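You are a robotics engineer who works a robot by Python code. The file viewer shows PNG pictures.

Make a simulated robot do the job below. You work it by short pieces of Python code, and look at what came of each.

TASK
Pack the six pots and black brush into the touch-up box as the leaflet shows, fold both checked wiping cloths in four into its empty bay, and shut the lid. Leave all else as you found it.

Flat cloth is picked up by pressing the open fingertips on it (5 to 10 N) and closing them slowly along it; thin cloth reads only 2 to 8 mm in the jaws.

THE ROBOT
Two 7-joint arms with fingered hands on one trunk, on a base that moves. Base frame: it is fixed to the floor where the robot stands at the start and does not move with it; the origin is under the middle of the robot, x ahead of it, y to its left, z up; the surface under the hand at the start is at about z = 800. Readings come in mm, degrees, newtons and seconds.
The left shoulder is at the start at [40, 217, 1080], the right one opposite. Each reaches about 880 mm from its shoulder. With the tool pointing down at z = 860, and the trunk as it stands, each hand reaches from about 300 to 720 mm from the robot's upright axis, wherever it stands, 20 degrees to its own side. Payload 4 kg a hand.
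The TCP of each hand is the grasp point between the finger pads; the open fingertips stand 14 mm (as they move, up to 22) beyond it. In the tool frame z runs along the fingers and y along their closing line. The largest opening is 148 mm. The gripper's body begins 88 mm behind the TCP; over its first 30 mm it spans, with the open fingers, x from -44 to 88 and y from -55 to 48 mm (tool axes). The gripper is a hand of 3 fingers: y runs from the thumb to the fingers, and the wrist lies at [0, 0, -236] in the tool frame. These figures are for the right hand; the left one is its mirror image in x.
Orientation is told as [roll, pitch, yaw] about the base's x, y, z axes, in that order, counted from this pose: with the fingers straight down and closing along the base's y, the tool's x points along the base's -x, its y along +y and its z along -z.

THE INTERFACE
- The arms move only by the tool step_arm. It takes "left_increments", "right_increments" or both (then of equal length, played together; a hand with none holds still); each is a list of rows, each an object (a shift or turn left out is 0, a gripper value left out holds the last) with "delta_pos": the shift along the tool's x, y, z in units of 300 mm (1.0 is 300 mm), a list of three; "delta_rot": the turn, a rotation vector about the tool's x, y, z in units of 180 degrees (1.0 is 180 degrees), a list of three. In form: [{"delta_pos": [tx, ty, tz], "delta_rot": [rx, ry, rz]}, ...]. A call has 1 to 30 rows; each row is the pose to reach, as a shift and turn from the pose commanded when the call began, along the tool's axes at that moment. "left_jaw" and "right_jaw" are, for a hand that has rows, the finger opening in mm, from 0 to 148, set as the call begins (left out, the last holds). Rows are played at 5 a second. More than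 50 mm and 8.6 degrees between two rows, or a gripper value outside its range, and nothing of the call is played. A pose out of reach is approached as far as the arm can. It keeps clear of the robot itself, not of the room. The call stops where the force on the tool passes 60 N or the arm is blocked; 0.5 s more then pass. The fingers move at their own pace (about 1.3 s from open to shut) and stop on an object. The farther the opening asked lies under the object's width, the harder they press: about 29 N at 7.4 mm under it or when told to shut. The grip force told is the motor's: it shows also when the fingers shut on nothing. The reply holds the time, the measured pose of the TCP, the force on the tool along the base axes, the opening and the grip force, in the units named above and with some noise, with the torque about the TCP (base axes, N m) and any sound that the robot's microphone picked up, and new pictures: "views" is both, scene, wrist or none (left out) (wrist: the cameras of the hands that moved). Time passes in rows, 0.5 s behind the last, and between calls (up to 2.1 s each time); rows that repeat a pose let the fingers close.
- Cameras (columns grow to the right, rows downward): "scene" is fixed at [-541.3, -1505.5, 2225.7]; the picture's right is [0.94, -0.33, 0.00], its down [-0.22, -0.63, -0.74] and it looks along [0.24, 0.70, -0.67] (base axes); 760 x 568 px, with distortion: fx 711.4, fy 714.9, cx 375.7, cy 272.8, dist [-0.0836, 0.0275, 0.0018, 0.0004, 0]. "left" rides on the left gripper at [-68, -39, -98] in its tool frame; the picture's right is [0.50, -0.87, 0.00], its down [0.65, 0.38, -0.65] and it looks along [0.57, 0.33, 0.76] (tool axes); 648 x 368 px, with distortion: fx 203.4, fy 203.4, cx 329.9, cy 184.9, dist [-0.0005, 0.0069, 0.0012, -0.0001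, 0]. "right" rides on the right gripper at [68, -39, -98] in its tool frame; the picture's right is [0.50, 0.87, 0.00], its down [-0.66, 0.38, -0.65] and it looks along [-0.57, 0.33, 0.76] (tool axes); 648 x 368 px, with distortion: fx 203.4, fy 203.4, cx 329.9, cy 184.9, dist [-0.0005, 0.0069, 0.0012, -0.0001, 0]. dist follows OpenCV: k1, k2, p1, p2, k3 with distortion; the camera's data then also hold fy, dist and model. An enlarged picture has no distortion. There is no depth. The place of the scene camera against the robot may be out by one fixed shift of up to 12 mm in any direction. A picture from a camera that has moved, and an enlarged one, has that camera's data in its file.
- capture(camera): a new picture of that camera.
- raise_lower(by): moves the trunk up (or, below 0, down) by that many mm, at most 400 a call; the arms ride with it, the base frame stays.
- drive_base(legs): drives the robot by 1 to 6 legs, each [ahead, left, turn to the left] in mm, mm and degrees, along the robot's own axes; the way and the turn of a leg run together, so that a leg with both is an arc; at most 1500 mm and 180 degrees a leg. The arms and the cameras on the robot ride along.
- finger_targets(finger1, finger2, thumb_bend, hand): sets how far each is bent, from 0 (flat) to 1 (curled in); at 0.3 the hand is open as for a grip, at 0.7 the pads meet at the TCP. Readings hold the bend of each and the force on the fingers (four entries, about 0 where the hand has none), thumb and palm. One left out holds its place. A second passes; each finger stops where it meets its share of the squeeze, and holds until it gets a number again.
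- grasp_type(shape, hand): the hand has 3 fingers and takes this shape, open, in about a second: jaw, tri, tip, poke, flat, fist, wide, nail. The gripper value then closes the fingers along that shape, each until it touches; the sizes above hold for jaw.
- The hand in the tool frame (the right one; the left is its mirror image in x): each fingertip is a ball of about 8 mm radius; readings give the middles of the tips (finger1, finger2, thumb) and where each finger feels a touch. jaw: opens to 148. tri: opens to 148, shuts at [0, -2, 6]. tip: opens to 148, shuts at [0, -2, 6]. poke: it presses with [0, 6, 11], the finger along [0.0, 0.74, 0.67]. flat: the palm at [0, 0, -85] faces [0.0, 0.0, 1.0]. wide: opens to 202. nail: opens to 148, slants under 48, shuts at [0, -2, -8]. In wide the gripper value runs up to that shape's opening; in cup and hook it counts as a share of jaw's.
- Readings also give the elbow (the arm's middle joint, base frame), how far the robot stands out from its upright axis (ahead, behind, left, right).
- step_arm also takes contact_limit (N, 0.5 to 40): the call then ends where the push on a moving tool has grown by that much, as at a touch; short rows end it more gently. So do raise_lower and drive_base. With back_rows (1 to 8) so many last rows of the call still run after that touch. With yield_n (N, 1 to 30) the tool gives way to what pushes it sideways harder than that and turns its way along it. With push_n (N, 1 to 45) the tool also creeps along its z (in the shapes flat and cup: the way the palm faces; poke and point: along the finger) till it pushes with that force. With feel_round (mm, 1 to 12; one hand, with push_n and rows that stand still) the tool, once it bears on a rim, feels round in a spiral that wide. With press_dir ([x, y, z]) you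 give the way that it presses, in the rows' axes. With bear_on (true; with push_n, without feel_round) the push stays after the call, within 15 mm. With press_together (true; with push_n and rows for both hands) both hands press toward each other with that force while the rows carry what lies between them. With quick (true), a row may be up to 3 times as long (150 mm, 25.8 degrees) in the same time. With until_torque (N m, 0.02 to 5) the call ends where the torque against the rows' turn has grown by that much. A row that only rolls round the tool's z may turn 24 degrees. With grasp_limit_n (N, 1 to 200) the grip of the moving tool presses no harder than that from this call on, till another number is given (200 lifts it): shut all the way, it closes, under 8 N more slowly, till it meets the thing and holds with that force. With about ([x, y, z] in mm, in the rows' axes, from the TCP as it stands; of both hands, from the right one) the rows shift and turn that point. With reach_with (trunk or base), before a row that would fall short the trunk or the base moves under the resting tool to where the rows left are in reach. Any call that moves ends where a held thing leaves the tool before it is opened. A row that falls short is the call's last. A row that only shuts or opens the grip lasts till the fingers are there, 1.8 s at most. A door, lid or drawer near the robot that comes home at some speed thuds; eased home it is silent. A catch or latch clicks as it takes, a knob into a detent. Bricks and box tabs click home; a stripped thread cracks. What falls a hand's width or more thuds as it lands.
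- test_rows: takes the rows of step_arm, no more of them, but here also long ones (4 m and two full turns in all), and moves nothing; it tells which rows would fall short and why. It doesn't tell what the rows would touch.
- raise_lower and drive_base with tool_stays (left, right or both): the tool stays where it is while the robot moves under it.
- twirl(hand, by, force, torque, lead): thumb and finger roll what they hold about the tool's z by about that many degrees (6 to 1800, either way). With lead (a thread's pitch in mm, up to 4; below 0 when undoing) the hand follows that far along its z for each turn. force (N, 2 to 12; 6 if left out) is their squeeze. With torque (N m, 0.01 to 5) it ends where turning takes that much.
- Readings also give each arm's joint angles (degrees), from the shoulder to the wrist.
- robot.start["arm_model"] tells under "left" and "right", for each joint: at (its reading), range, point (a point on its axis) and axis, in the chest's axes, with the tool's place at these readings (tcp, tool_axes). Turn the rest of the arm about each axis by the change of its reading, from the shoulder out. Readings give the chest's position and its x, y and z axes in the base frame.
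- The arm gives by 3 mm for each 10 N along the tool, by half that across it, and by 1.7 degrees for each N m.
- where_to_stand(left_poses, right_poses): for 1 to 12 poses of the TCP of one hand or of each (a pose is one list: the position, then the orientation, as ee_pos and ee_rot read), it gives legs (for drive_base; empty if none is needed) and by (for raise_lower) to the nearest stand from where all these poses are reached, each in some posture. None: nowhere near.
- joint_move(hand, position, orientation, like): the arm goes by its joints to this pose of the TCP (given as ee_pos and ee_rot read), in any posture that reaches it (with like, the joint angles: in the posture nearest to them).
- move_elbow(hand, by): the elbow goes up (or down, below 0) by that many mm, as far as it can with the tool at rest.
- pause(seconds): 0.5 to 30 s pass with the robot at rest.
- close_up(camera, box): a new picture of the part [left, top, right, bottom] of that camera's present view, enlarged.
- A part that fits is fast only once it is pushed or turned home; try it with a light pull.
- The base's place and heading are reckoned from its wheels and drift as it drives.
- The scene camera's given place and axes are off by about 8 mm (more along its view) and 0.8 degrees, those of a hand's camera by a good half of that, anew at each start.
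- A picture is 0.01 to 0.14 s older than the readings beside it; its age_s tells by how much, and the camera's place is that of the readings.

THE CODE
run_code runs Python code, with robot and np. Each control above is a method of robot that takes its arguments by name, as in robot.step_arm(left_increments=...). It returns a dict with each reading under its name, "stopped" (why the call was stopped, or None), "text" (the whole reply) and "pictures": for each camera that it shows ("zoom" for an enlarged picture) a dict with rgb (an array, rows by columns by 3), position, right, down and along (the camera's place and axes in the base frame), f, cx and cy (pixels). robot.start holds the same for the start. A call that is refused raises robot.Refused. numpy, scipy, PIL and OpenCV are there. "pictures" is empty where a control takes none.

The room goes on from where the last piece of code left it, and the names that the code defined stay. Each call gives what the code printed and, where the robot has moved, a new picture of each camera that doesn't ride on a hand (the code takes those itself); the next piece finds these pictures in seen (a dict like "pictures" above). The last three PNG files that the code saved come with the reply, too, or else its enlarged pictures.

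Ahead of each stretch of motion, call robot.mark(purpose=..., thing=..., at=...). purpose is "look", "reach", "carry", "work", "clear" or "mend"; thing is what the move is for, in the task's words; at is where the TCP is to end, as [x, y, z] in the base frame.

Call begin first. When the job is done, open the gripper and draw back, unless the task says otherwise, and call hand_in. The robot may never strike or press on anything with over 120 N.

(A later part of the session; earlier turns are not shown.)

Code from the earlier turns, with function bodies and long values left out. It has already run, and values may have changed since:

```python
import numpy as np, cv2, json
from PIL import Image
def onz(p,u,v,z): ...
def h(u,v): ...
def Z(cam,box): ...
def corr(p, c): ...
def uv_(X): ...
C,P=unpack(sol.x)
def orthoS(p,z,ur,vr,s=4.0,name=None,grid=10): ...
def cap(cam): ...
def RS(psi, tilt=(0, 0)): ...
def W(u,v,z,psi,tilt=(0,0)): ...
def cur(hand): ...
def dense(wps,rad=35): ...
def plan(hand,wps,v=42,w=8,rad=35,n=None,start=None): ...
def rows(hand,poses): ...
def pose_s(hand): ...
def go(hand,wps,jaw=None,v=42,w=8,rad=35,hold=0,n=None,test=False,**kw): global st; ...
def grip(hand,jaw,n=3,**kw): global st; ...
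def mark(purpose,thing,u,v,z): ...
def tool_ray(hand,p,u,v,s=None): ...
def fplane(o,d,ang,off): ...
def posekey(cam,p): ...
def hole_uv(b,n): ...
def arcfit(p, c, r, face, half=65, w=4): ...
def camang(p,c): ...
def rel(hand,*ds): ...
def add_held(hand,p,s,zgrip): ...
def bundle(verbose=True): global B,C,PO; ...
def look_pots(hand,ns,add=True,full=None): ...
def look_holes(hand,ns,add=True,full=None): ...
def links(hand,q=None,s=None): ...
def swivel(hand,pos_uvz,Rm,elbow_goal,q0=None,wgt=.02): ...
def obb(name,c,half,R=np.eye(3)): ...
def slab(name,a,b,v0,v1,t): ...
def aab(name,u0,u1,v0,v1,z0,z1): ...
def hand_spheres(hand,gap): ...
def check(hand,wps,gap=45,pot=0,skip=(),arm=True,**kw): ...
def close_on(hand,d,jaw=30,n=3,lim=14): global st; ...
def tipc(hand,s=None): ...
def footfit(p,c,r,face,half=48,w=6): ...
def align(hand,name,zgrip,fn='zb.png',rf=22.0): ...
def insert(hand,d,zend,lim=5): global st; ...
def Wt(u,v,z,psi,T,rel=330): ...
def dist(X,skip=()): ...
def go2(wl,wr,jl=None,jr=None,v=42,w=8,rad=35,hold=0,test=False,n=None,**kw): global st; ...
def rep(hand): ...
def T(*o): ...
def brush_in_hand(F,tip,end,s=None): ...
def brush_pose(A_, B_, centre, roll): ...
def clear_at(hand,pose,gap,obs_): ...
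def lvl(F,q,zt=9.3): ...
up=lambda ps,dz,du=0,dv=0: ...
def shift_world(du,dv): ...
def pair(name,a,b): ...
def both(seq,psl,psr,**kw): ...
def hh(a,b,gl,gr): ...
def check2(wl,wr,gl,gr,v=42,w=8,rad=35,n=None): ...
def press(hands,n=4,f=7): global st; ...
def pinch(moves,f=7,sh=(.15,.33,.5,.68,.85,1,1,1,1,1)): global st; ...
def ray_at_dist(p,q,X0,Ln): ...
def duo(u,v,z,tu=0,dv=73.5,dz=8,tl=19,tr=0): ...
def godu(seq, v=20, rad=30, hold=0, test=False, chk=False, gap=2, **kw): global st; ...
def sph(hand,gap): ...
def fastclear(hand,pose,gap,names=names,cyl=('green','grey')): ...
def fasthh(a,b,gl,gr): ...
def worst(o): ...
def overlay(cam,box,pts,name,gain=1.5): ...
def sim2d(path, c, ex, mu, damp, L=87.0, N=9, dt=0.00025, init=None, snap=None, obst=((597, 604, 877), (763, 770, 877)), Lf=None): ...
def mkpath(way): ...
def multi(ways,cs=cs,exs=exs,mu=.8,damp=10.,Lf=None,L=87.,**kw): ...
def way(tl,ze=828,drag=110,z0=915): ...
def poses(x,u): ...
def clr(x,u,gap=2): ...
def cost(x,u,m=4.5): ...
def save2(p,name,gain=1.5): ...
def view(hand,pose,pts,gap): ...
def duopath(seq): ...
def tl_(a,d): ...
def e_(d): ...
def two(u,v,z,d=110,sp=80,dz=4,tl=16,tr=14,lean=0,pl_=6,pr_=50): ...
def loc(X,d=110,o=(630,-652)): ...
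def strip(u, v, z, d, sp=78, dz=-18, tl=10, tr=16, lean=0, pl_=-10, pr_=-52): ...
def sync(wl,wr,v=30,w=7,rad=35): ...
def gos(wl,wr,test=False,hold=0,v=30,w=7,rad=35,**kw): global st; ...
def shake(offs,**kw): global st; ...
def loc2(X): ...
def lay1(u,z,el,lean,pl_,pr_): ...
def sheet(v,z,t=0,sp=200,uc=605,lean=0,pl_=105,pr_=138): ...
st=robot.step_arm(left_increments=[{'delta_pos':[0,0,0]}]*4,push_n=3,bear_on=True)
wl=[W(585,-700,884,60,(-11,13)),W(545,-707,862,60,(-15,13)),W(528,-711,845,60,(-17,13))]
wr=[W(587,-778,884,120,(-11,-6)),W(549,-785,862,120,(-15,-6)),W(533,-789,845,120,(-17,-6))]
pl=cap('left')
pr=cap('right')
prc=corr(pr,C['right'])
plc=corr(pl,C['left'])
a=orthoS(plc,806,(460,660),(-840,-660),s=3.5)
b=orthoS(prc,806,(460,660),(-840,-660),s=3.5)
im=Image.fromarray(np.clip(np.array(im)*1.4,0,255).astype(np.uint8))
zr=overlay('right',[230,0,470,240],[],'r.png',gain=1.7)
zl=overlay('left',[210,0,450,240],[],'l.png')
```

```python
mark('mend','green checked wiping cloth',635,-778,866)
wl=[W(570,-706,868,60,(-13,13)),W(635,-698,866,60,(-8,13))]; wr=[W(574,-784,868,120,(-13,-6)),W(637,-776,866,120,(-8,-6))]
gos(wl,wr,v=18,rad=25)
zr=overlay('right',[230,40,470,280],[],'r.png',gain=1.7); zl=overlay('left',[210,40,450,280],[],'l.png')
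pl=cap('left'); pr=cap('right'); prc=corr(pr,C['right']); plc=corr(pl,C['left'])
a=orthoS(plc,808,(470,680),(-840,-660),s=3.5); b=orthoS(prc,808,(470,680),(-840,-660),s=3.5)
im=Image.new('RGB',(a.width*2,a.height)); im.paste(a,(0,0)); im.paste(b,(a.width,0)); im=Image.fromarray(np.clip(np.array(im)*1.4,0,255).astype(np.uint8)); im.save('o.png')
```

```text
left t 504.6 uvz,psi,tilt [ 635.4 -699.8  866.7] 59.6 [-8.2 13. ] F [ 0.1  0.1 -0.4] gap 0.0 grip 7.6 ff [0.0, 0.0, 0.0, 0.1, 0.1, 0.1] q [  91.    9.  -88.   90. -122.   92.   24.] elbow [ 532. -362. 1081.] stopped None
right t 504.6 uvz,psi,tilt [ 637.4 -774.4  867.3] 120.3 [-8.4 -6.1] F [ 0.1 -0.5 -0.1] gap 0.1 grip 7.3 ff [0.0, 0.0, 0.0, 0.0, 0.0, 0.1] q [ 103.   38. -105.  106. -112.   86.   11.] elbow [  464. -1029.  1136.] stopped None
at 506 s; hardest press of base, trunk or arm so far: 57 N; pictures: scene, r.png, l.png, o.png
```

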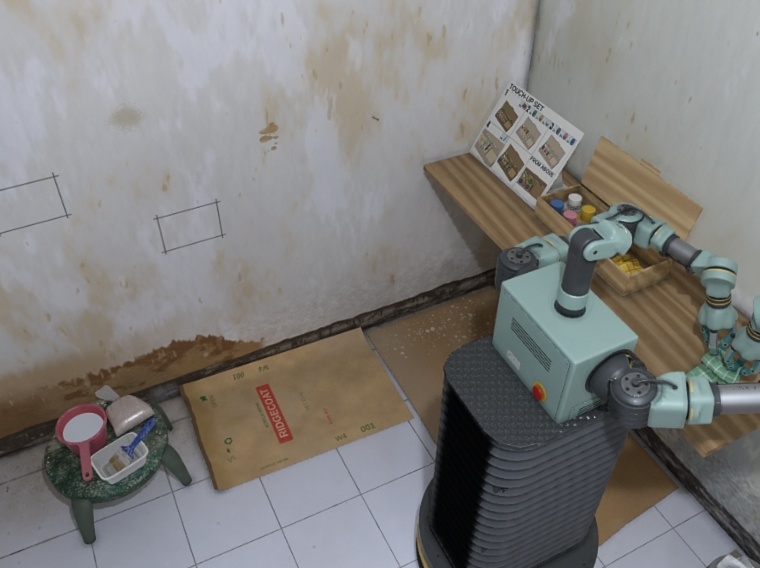

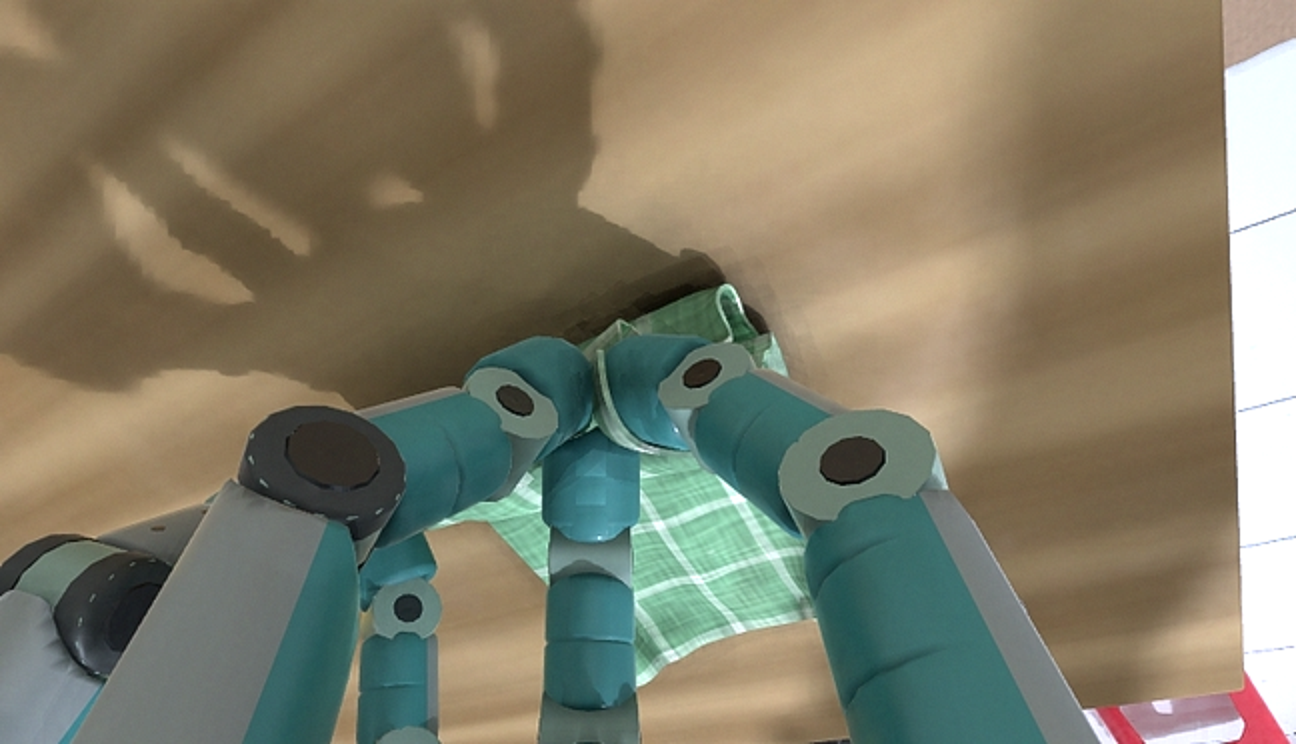

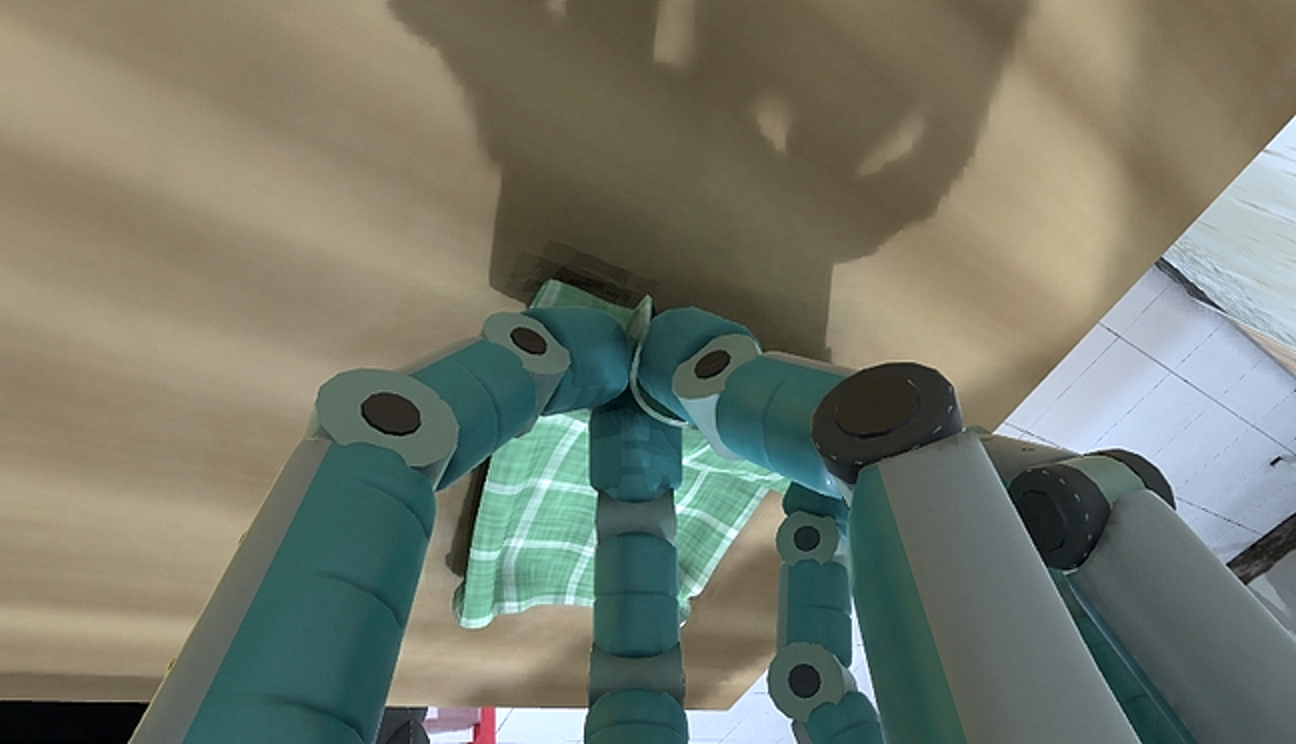

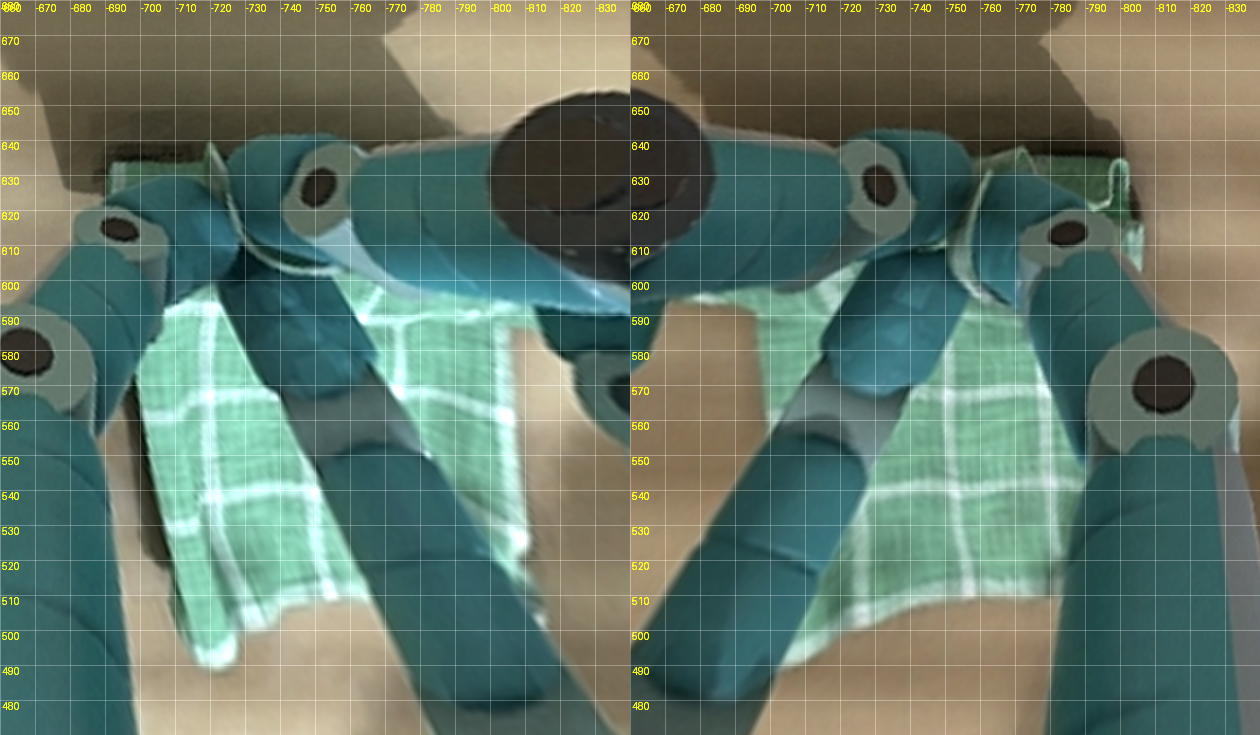

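```python
mark('work','green checked wiping cloth',548,-787,846)
wl=[W(590,-704,861,60,(-12,13)),W(548,-709,846,60,(-17,13))]; wr=[W(593,-782,861,120,(-12,-6)),W(552,-787,846,120,(-17,-6))]
gos(wl,wr,v=16,rad=25)
zr=overlay('right',[230,0,470,240],[],'r.png',gain=1.7); zl=overlay('left',[210,0,450,240],[],'l.png')
pl=cap('left'); pr=cap('right'); prc=corr(pr,C['right']); plc=corr(pl,C['left'])
a=orthoS(plc,812,(470,660),(-840,-660),s=3.5); b=orthoS(prc,812,(470,660),(-840,-660),s=3.5)
im=Image.new('RGB',(a.width*2,a.height)); im.paste(a,(0,0)); im.paste(b,(a.width,0)); im=Image.fromarray(np.clip(np.array(im)*1.4,0,255).astype(np.uint8)); im.save('o.png')
```

```text
left t 508.3 uvz,psi,tilt [ 546.2 -708.7  844.9] 60.1 [-16.3  12.7] F [ 0.1  0.2 -0.2] gap 0.0 grip 7.5 ff [0.0, 0.0, 0.0, 0.1, 0.0, 0.1] q [  91.    8.  -93.  115. -139.   95.   50.] elbow [ 534. -370. 1076.] stopped None
right t 508.3 uvz,psi,tilt [ 551.3 -787.6  846.9] 119.8 [-16.3  -5.8] F [0.  0.3 0. ] gap 0.1 grip 7.0 ff [0.0, 0.0, 0.0, 0.0, 0.0, 0.0] q [ 102.   46. -106.  132. -130.   86.   34.] elbow [  431. -1067.  1124.] stopped None
at 510 s; hardest press of base, trunk or arm so far: 57 N; pictures: scene, r.png, l.png, o.png
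```

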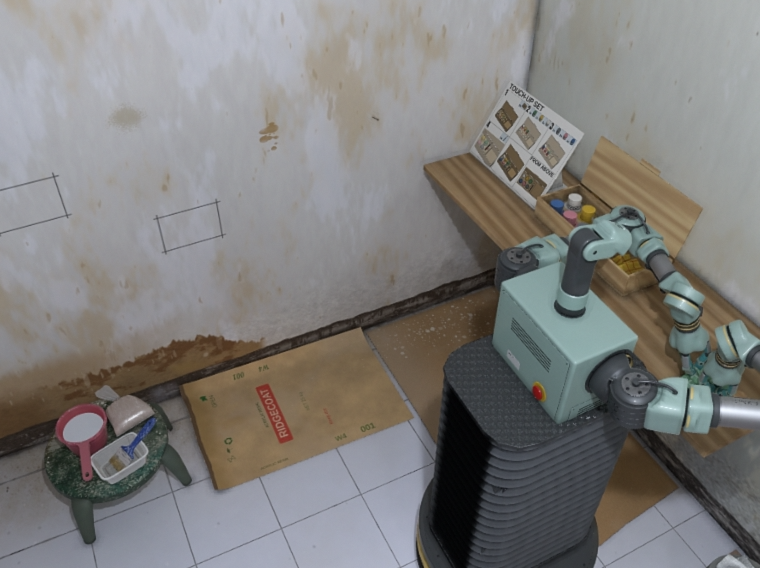

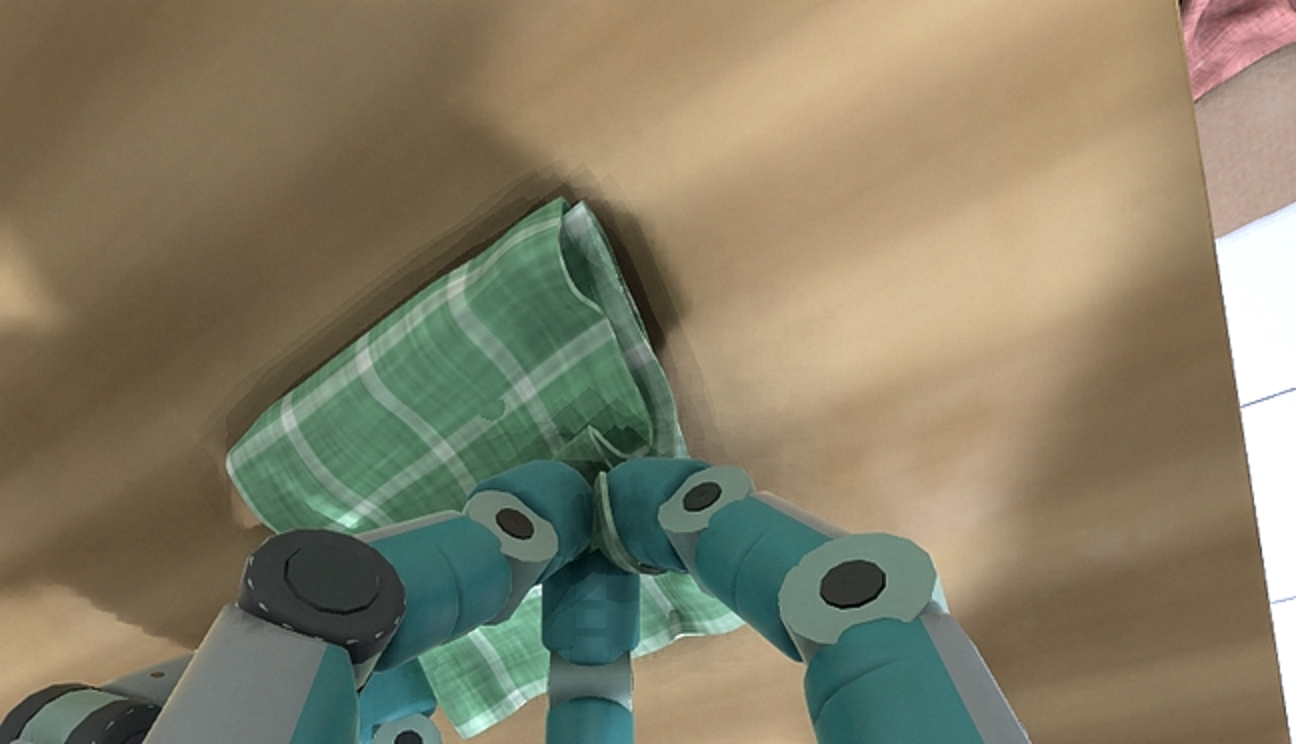

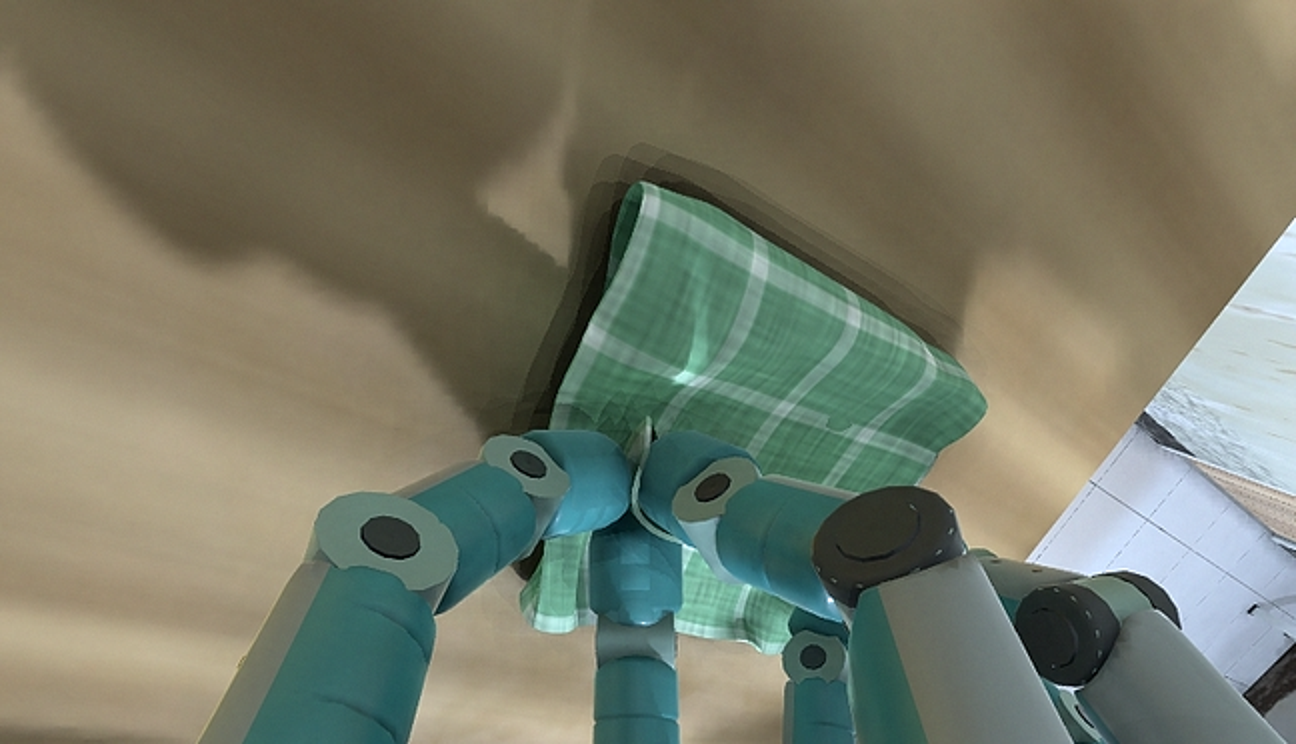

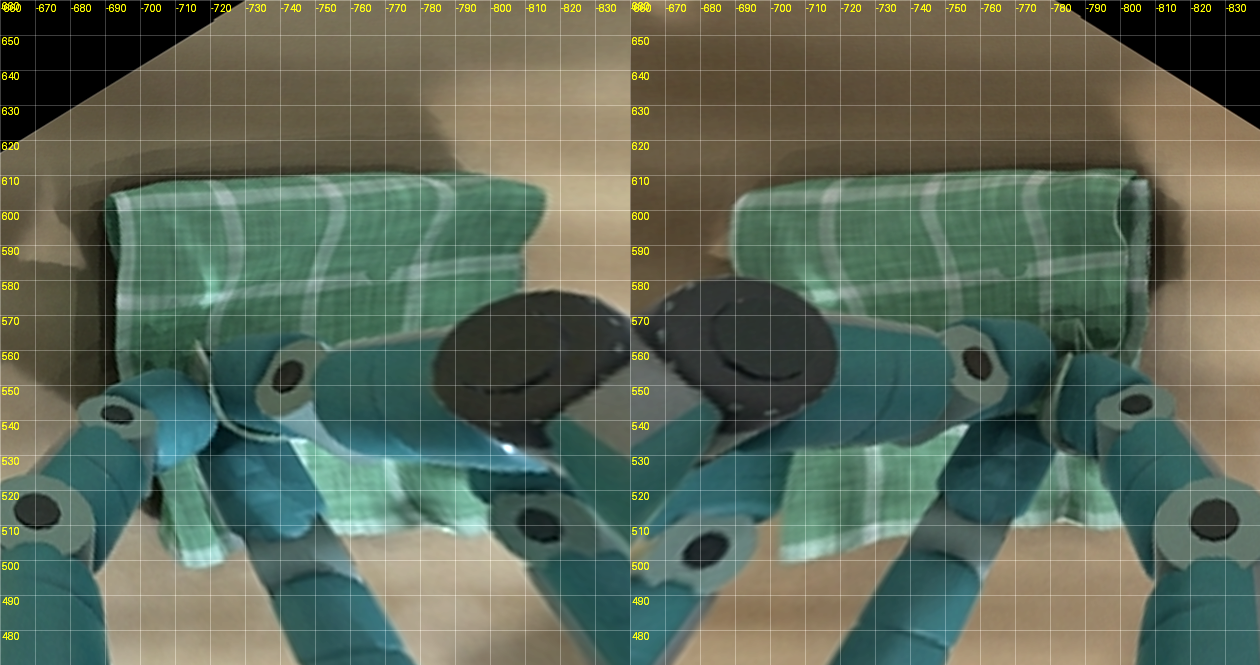

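```python
mark('work','green checked wiping cloth',538,-789,832)
wl=[W(531,-711,833,60,(-17,13))]; wr=[W(538,-789,832,120,(-17,-6))]
gos(wl,wr,v=12)
print(fasthh(wl[0],wr[0],22,22))
mark('clear','green checked wiping cloth',485,-793,845)
go2(wl,wr,jl=22,jr=22,n=1,hold=1)
zr=overlay('right',[240,60,440,240],[],'r.png',gain=1.8); zl=overlay('left',[230,50,430,230],[],'l.png',gain=1.6)
```

```text
left t 511.2 uvz,psi,tilt [ 532.5 -710.2  834.3] 60.2 [-16.9  12.7] F [-0.5  0.2 -0.6] gap 0.0 grip 7.8 ff [0.0, 0.1, 0.0, 0.0, 0.1, 0.0] q [  90.    8.  -94.  117. -142.   96.   54.] elbow [ 532. -378. 1068.] stopped None
right t 511.2 uvz,psi,tilt [ 538.1 -790.4  831.1] 120.2 [-16.9  -5.9] F [ 0.1  0.5 -0.6] gap 0.1 grip 7.6 ff [0.0, 0.1, 0.1, 0.1, 0.0, 0.1] q [ 101.   47. -108.  136. -134.   85.   37.] elbow [  429. -1072.  1118.] stopped None
16.568494365150045
left t 512.1 uvz,psi,tilt [ 530.4 -711.8  833.9] 60.1 [-16.5  12.6] F [ 0.8 -0.8  0.4] gap 23.0 grip 0.0 ff [0.1, 0.0, 0.0, 0.0, 0.1, 0.0] q [  90.    7.  -94.  117. -142.   96.   54.] elbow [ 535. -378. 1066.] stopped None
right t 512.1 uvz,psi,tilt [ 537.7 -789.1  833. ] 120.2 [-16.9  -5.9] F [ 0.2  0.9 -0.9] gap 23.4 grip 0.2 ff [0.0, 0.0, 0.0, 0.0, 0.1, 0.0] q [ 101.   46. -108.  136. -134.   86.   37.] elbow [  432. -1072.  1117.] stopped None
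at 512 s; hardest press of base, trunk or arm so far: 57 N; pictures: scene, r.png, l.png
```

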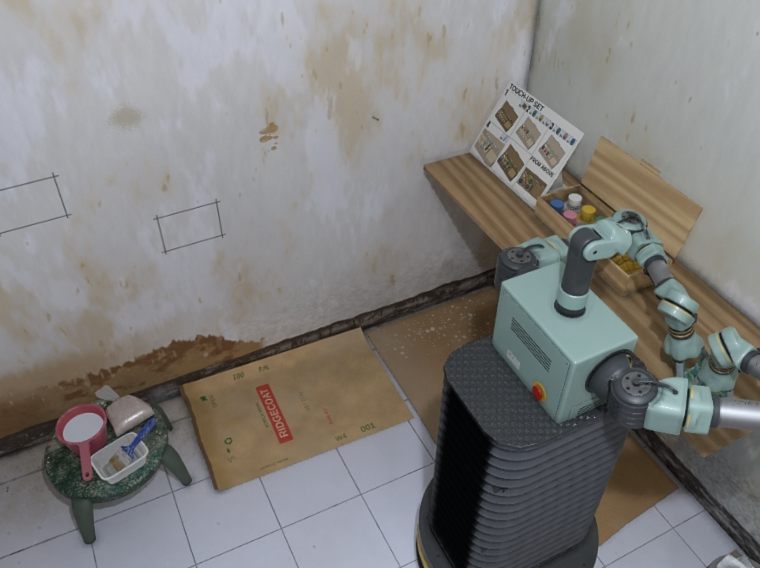

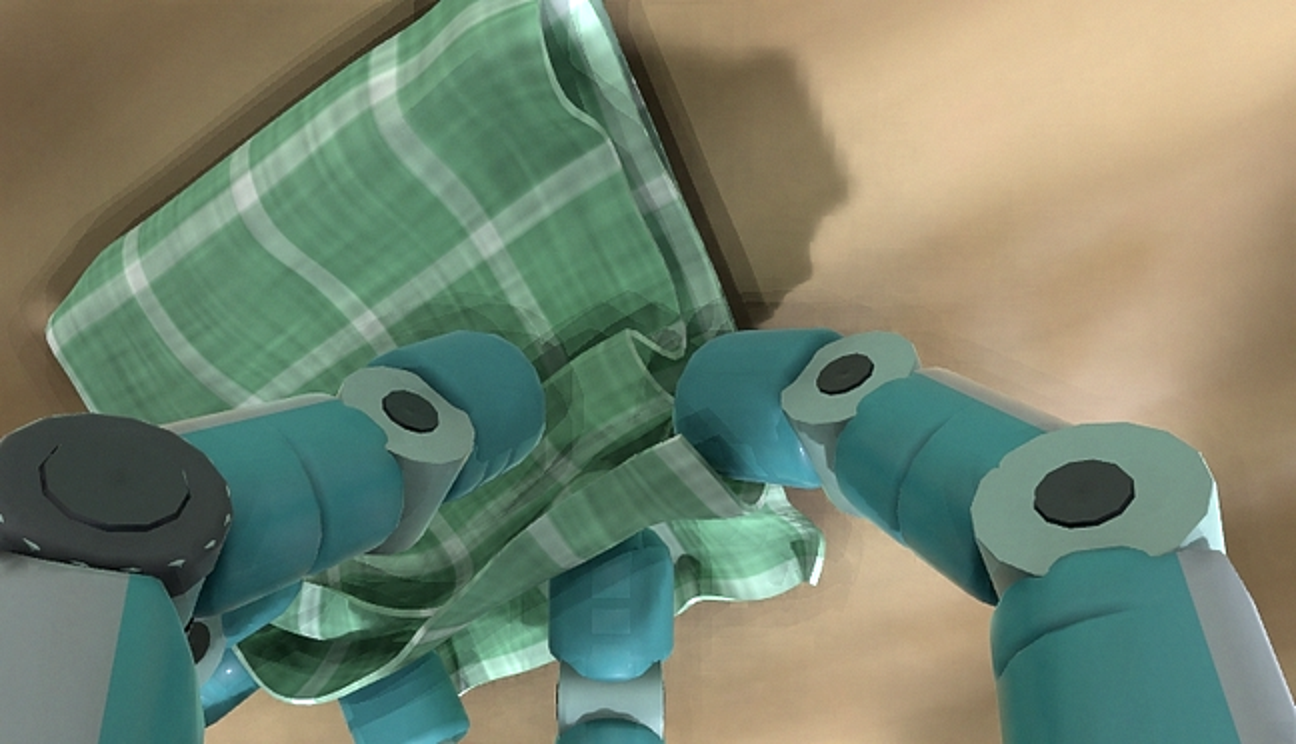

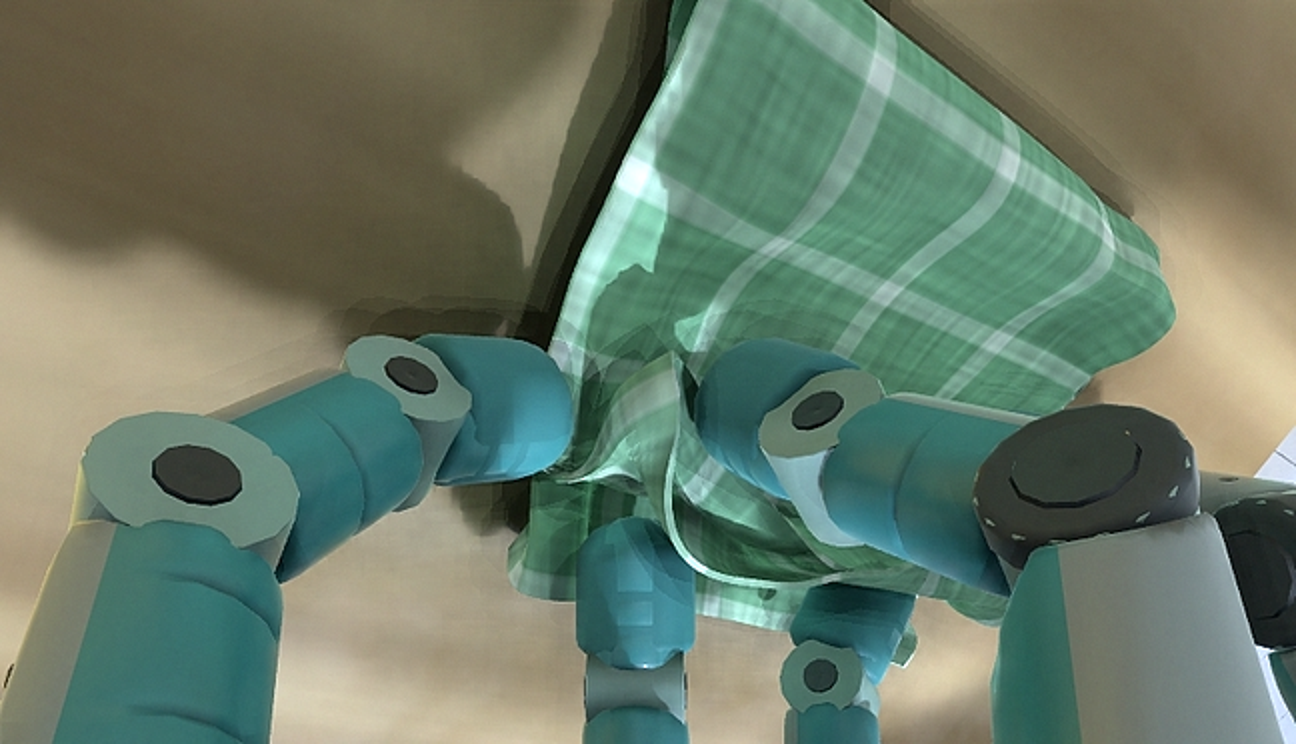

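```python
for q in [(637,330),(550,385),(682,436),(683,352)]: print('R',q,[uv_(onz(zr,*h(*q),z)).round() for z in (812,820,828,836)])
for q in [(672,352),(680,440),(720,578)]: print('L',q,[uv_(onz(zl,*h(*q),z)).round() for z in (812,820,828,836)])
for hnd in ('left','right'):
    p,R=cur(hnd); print(hnd,[uv_(p+R@np.array(t)).round() for t in st[hnd+'_fingertips']])
s=Z('scene',[665,335,745,405]); save2(s,'s.png',gain=1.4)
```

```text
R (637, 330) [array([ 556., -795.,  812.]), array([ 557., -798.,  820.]), array([ 559., -800.,  828.]), array([ 560., -803.,  836.])]
R (550, 385) [array([ 554., -778.,  812.]), array([ 555., -781.,  820.]), array([ 557., -785.,  828.]), array([ 558., -789.,  836.])]
R (682, 436) [array([ 538., -794.,  812.]), array([ 540., -797.,  820.]), array([ 543., -799.,  828.]), array([ 545., -802.,  836.])]
R (683, 352) [array([ 550., -800.,  812.]), array([ 552., -802.,  820.]), array([ 553., -805.,  828.]), array([ 555., -807.,  836.])]
L (672, 352) [array([ 549., -717.,  812.]), array([ 550., -713.,  820.]), array([ 551., -709.,  828.]), array([ 553., -705.,  836.])]
L (680, 440) [array([ 536., -727.,  812.]), array([ 538., -722.,  820.]), array([ 540., -717.,  828.]), array([ 542., -712.,  836.])]
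L (720, 578) [array([ 512., -750.,  812.]), array([ 516., -744.,  820.]), array([ 519., -737.,  828.]), array([ 523., -731.,  836.])]
left [array([ 533., -694.,  824.]), array([ 517., -724.,  825.]), array([ 549., -723.,  836.])]
right [array([ 540., -808.,  825.]), array([ 523., -779.,  823.]), array([ 556., -778.,  834.])]
at 512 s; hardest press of base, trunk or arm so far: 57 N; pictures: s.png
```

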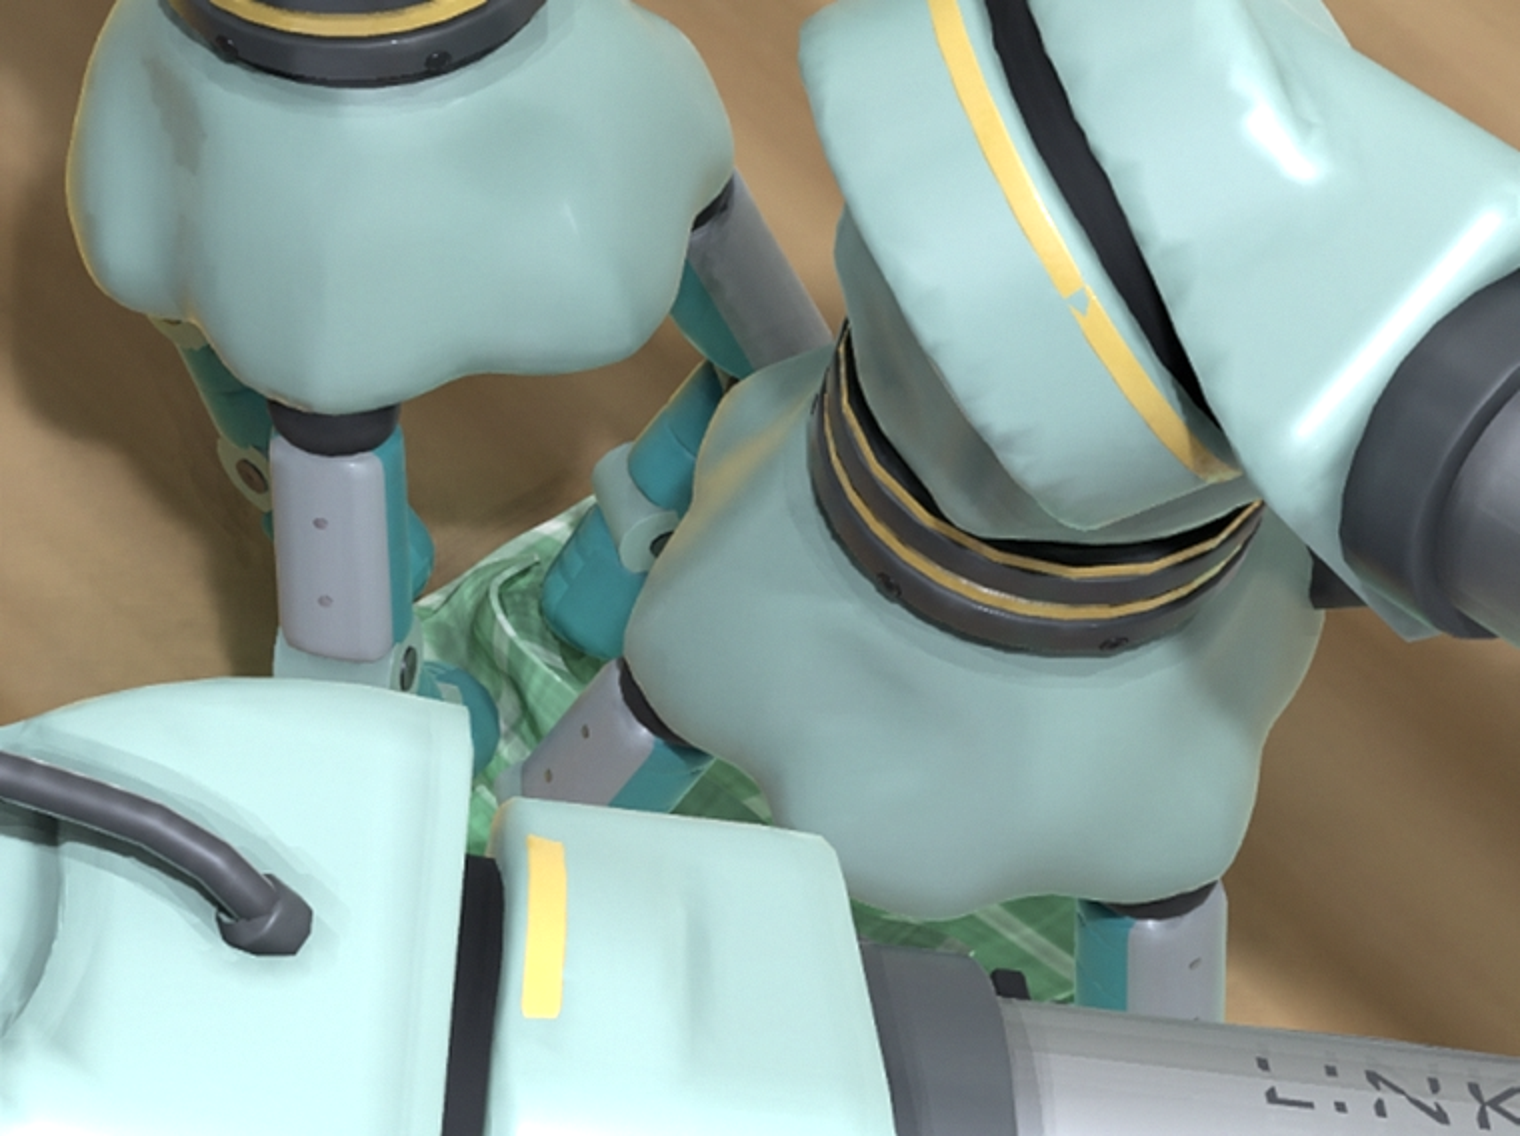

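```python
wl=[W(535,-711,830,60,(-6,13)),W(533,-711,827,60,(0,13))]; wr=[W(543,-790,832,120,(-6,-6)),W(543,-790,825,120,(0,-6))]
print(fasthh(wl[-1],wr[-1],23,42))
wl2=[W(478,-713,826,60,(0,13)),W(470,-713,850,60,(0,13))]; wr2=[W(480,-792,824,120,(0,-6)),W(472,-792,850,120,(0,-6))]
gos(wl+wl2,wr+wr2,test=True,v=14,rad=6)
```

```text
18.225260804219552
11 hh [16, 17, 18, 18, 18, 18, 18, 18, 18, 18, 18] sp [78, 79, 80, 80, 79, 79, 79, 79, 79, 79, 79]
every row is in reach
at 512 s; hardest press of base, trunk or arm so far: 57 N; pictures: scene
```

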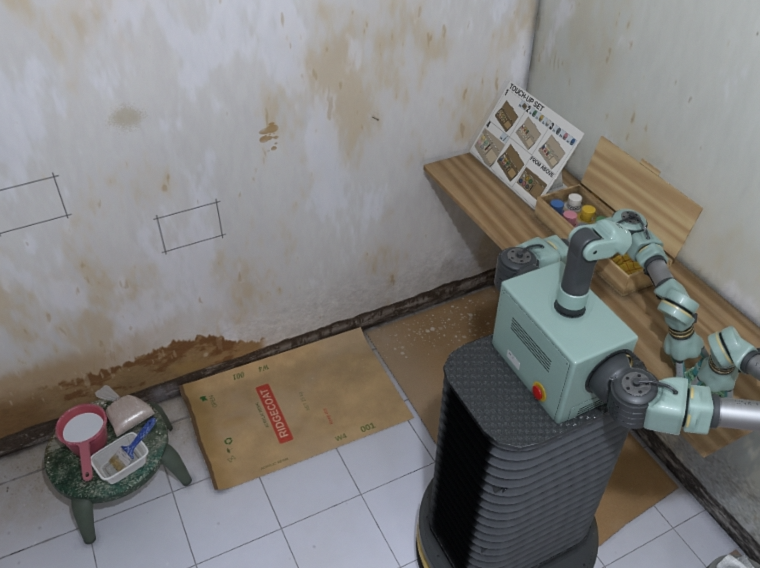

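```python
mark('work','green checked wiping cloth',480,-792,824)
gos(wl+[W(520,-711,827,60,(0,13))],wr+[W(526,-790,824.5,120,(0,-6))],v=10,w=5,rad=4,right_jaw=42.)
zr=overlay('right',[240,60,440,240],[],'r.png',gain=1.8); zl=overlay('left',[230,50,430,230],[],'l.png',gain=1.6)
```

```text
left t 513.9 uvz,psi,tilt [ 520.2 -710.7  825.6] 59.6 [ 0.  12.9] F [0.3 0.9 0. ] gap 23.3 grip 0.1 ff [0.0, 0.0, 0.0, 0.1, 0.1, 0.0] q [  86.    9.  -89.  106. -124.   94.   39.] elbow [ 531. -368. 1047.] stopped None
right t 513.9 uvz,psi,tilt [ 525.4 -789.6  824.2] 119.8 [-0. -6.] F [-0.2 -0.3  0.8] gap 42.0 grip 0.2 ff [0.0, 0.1, 0.0, 0.1, 0.1, 0.1] q [ 100.   44. -107.  123. -113.   86.   22.] elbow [  440. -1065.  1115.] stopped None
at 514 s; hardest press of base, trunk or arm so far: 57 N; pictures: scene, r.png, l.png
```

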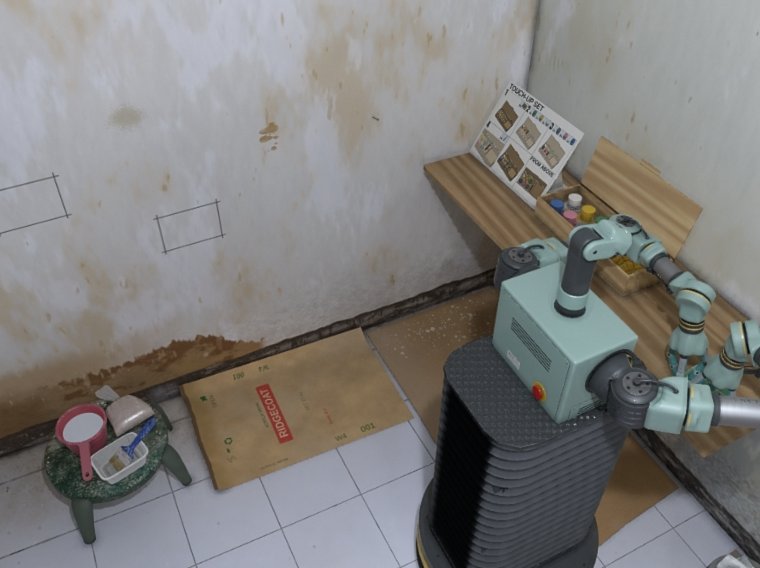

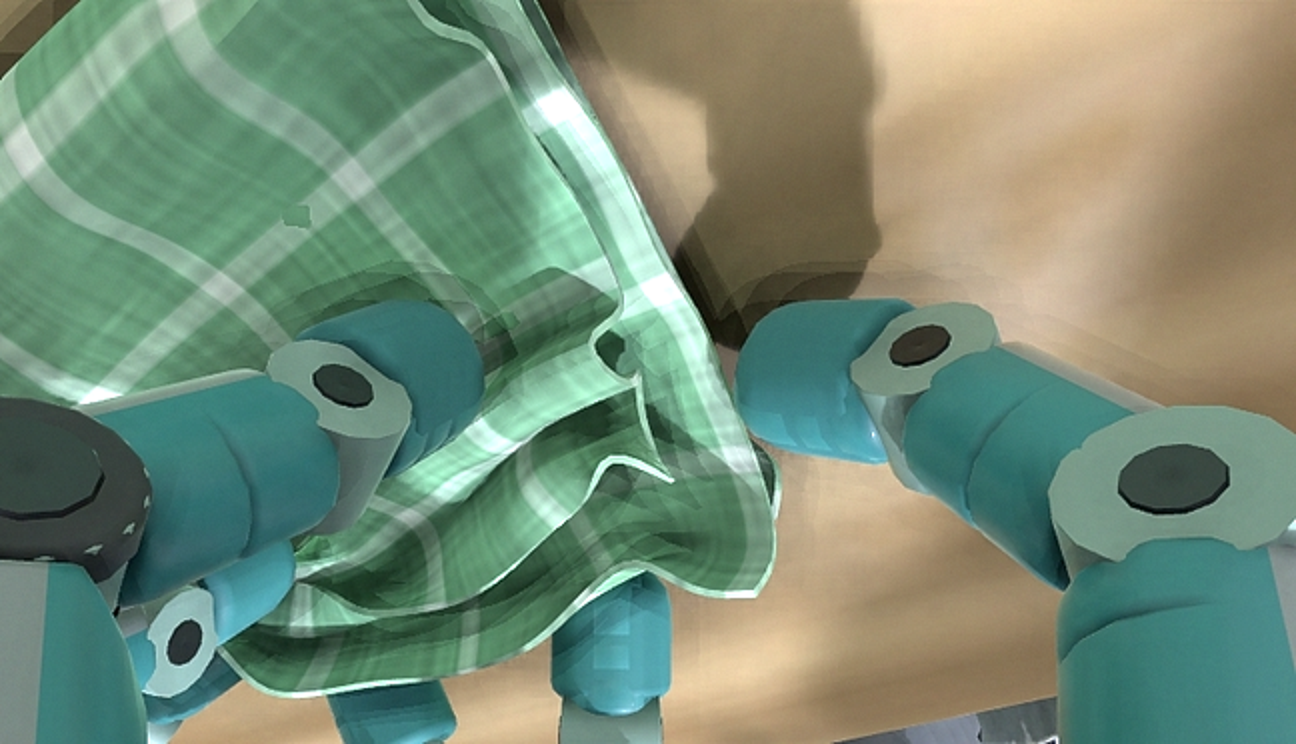

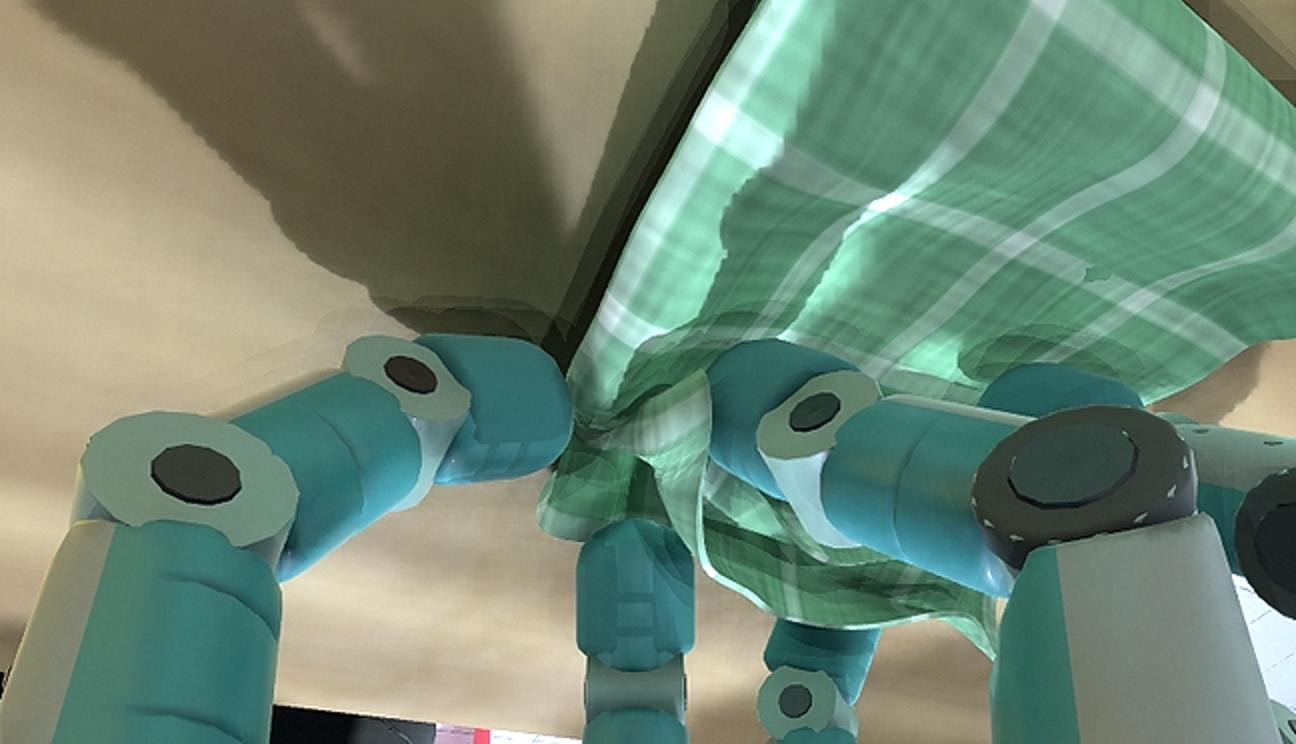

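```python
gos(wl2,wr2,v=14,rad=6)
pl=cap('left'); pr=cap('right'); prc=corr(pr,C['right']); plc=corr(pl,C['left'])
zr=overlay('right',[180,0,460,200],[],'r.png',gain=1.7); zl=overlay('left',[240,0,520,200],[],'l.png',gain=1.5)
a=orthoS(plc,812,(450,640),(-840,-660),s=3.5); b=orthoS(prc,812,(450,640),(-840,-660),s=3.5)
im=Image.new('RGB',(a.width*2,a.height)); im.paste(a,(0,0)); im.paste(b,(a.width,0)); im=Image.fromarray(np.clip(np.array(im)*1.4,0,255).astype(np.uint8)); im.save('o.png')
```

```text
left t 515.7 uvz,psi,tilt [ 470.1 -712.5  849.7] 60.1 [-0.2 12.7] F [-0.2 -0.4  0.1] gap 23.3 grip 0.1 ff [0.1, 0.0, 0.0, 0.0, 0.1, 0.0] q [  87.    7.  -86.  116. -125.   98.   49.] elbow [ 532. -381. 1060.] stopped None
right t 515.7 uvz,psi,tilt [ 472.6 -791.3  850. ] 119.8 [-0. -6.] F [ 0.2 -0.7 -0.4] gap 42.0 grip 0.0 ff [0.1, 0.1, 0.0, 0.0, 0.0, 0.1] q [ 103.   48. -104.  135. -113.   90.   29.] elbow [  427. -1080.  1123.] stopped None
at 516 s; hardest press of base, trunk or arm so far: 57 N; pictures: scene, r.png, l.png, o.png
```

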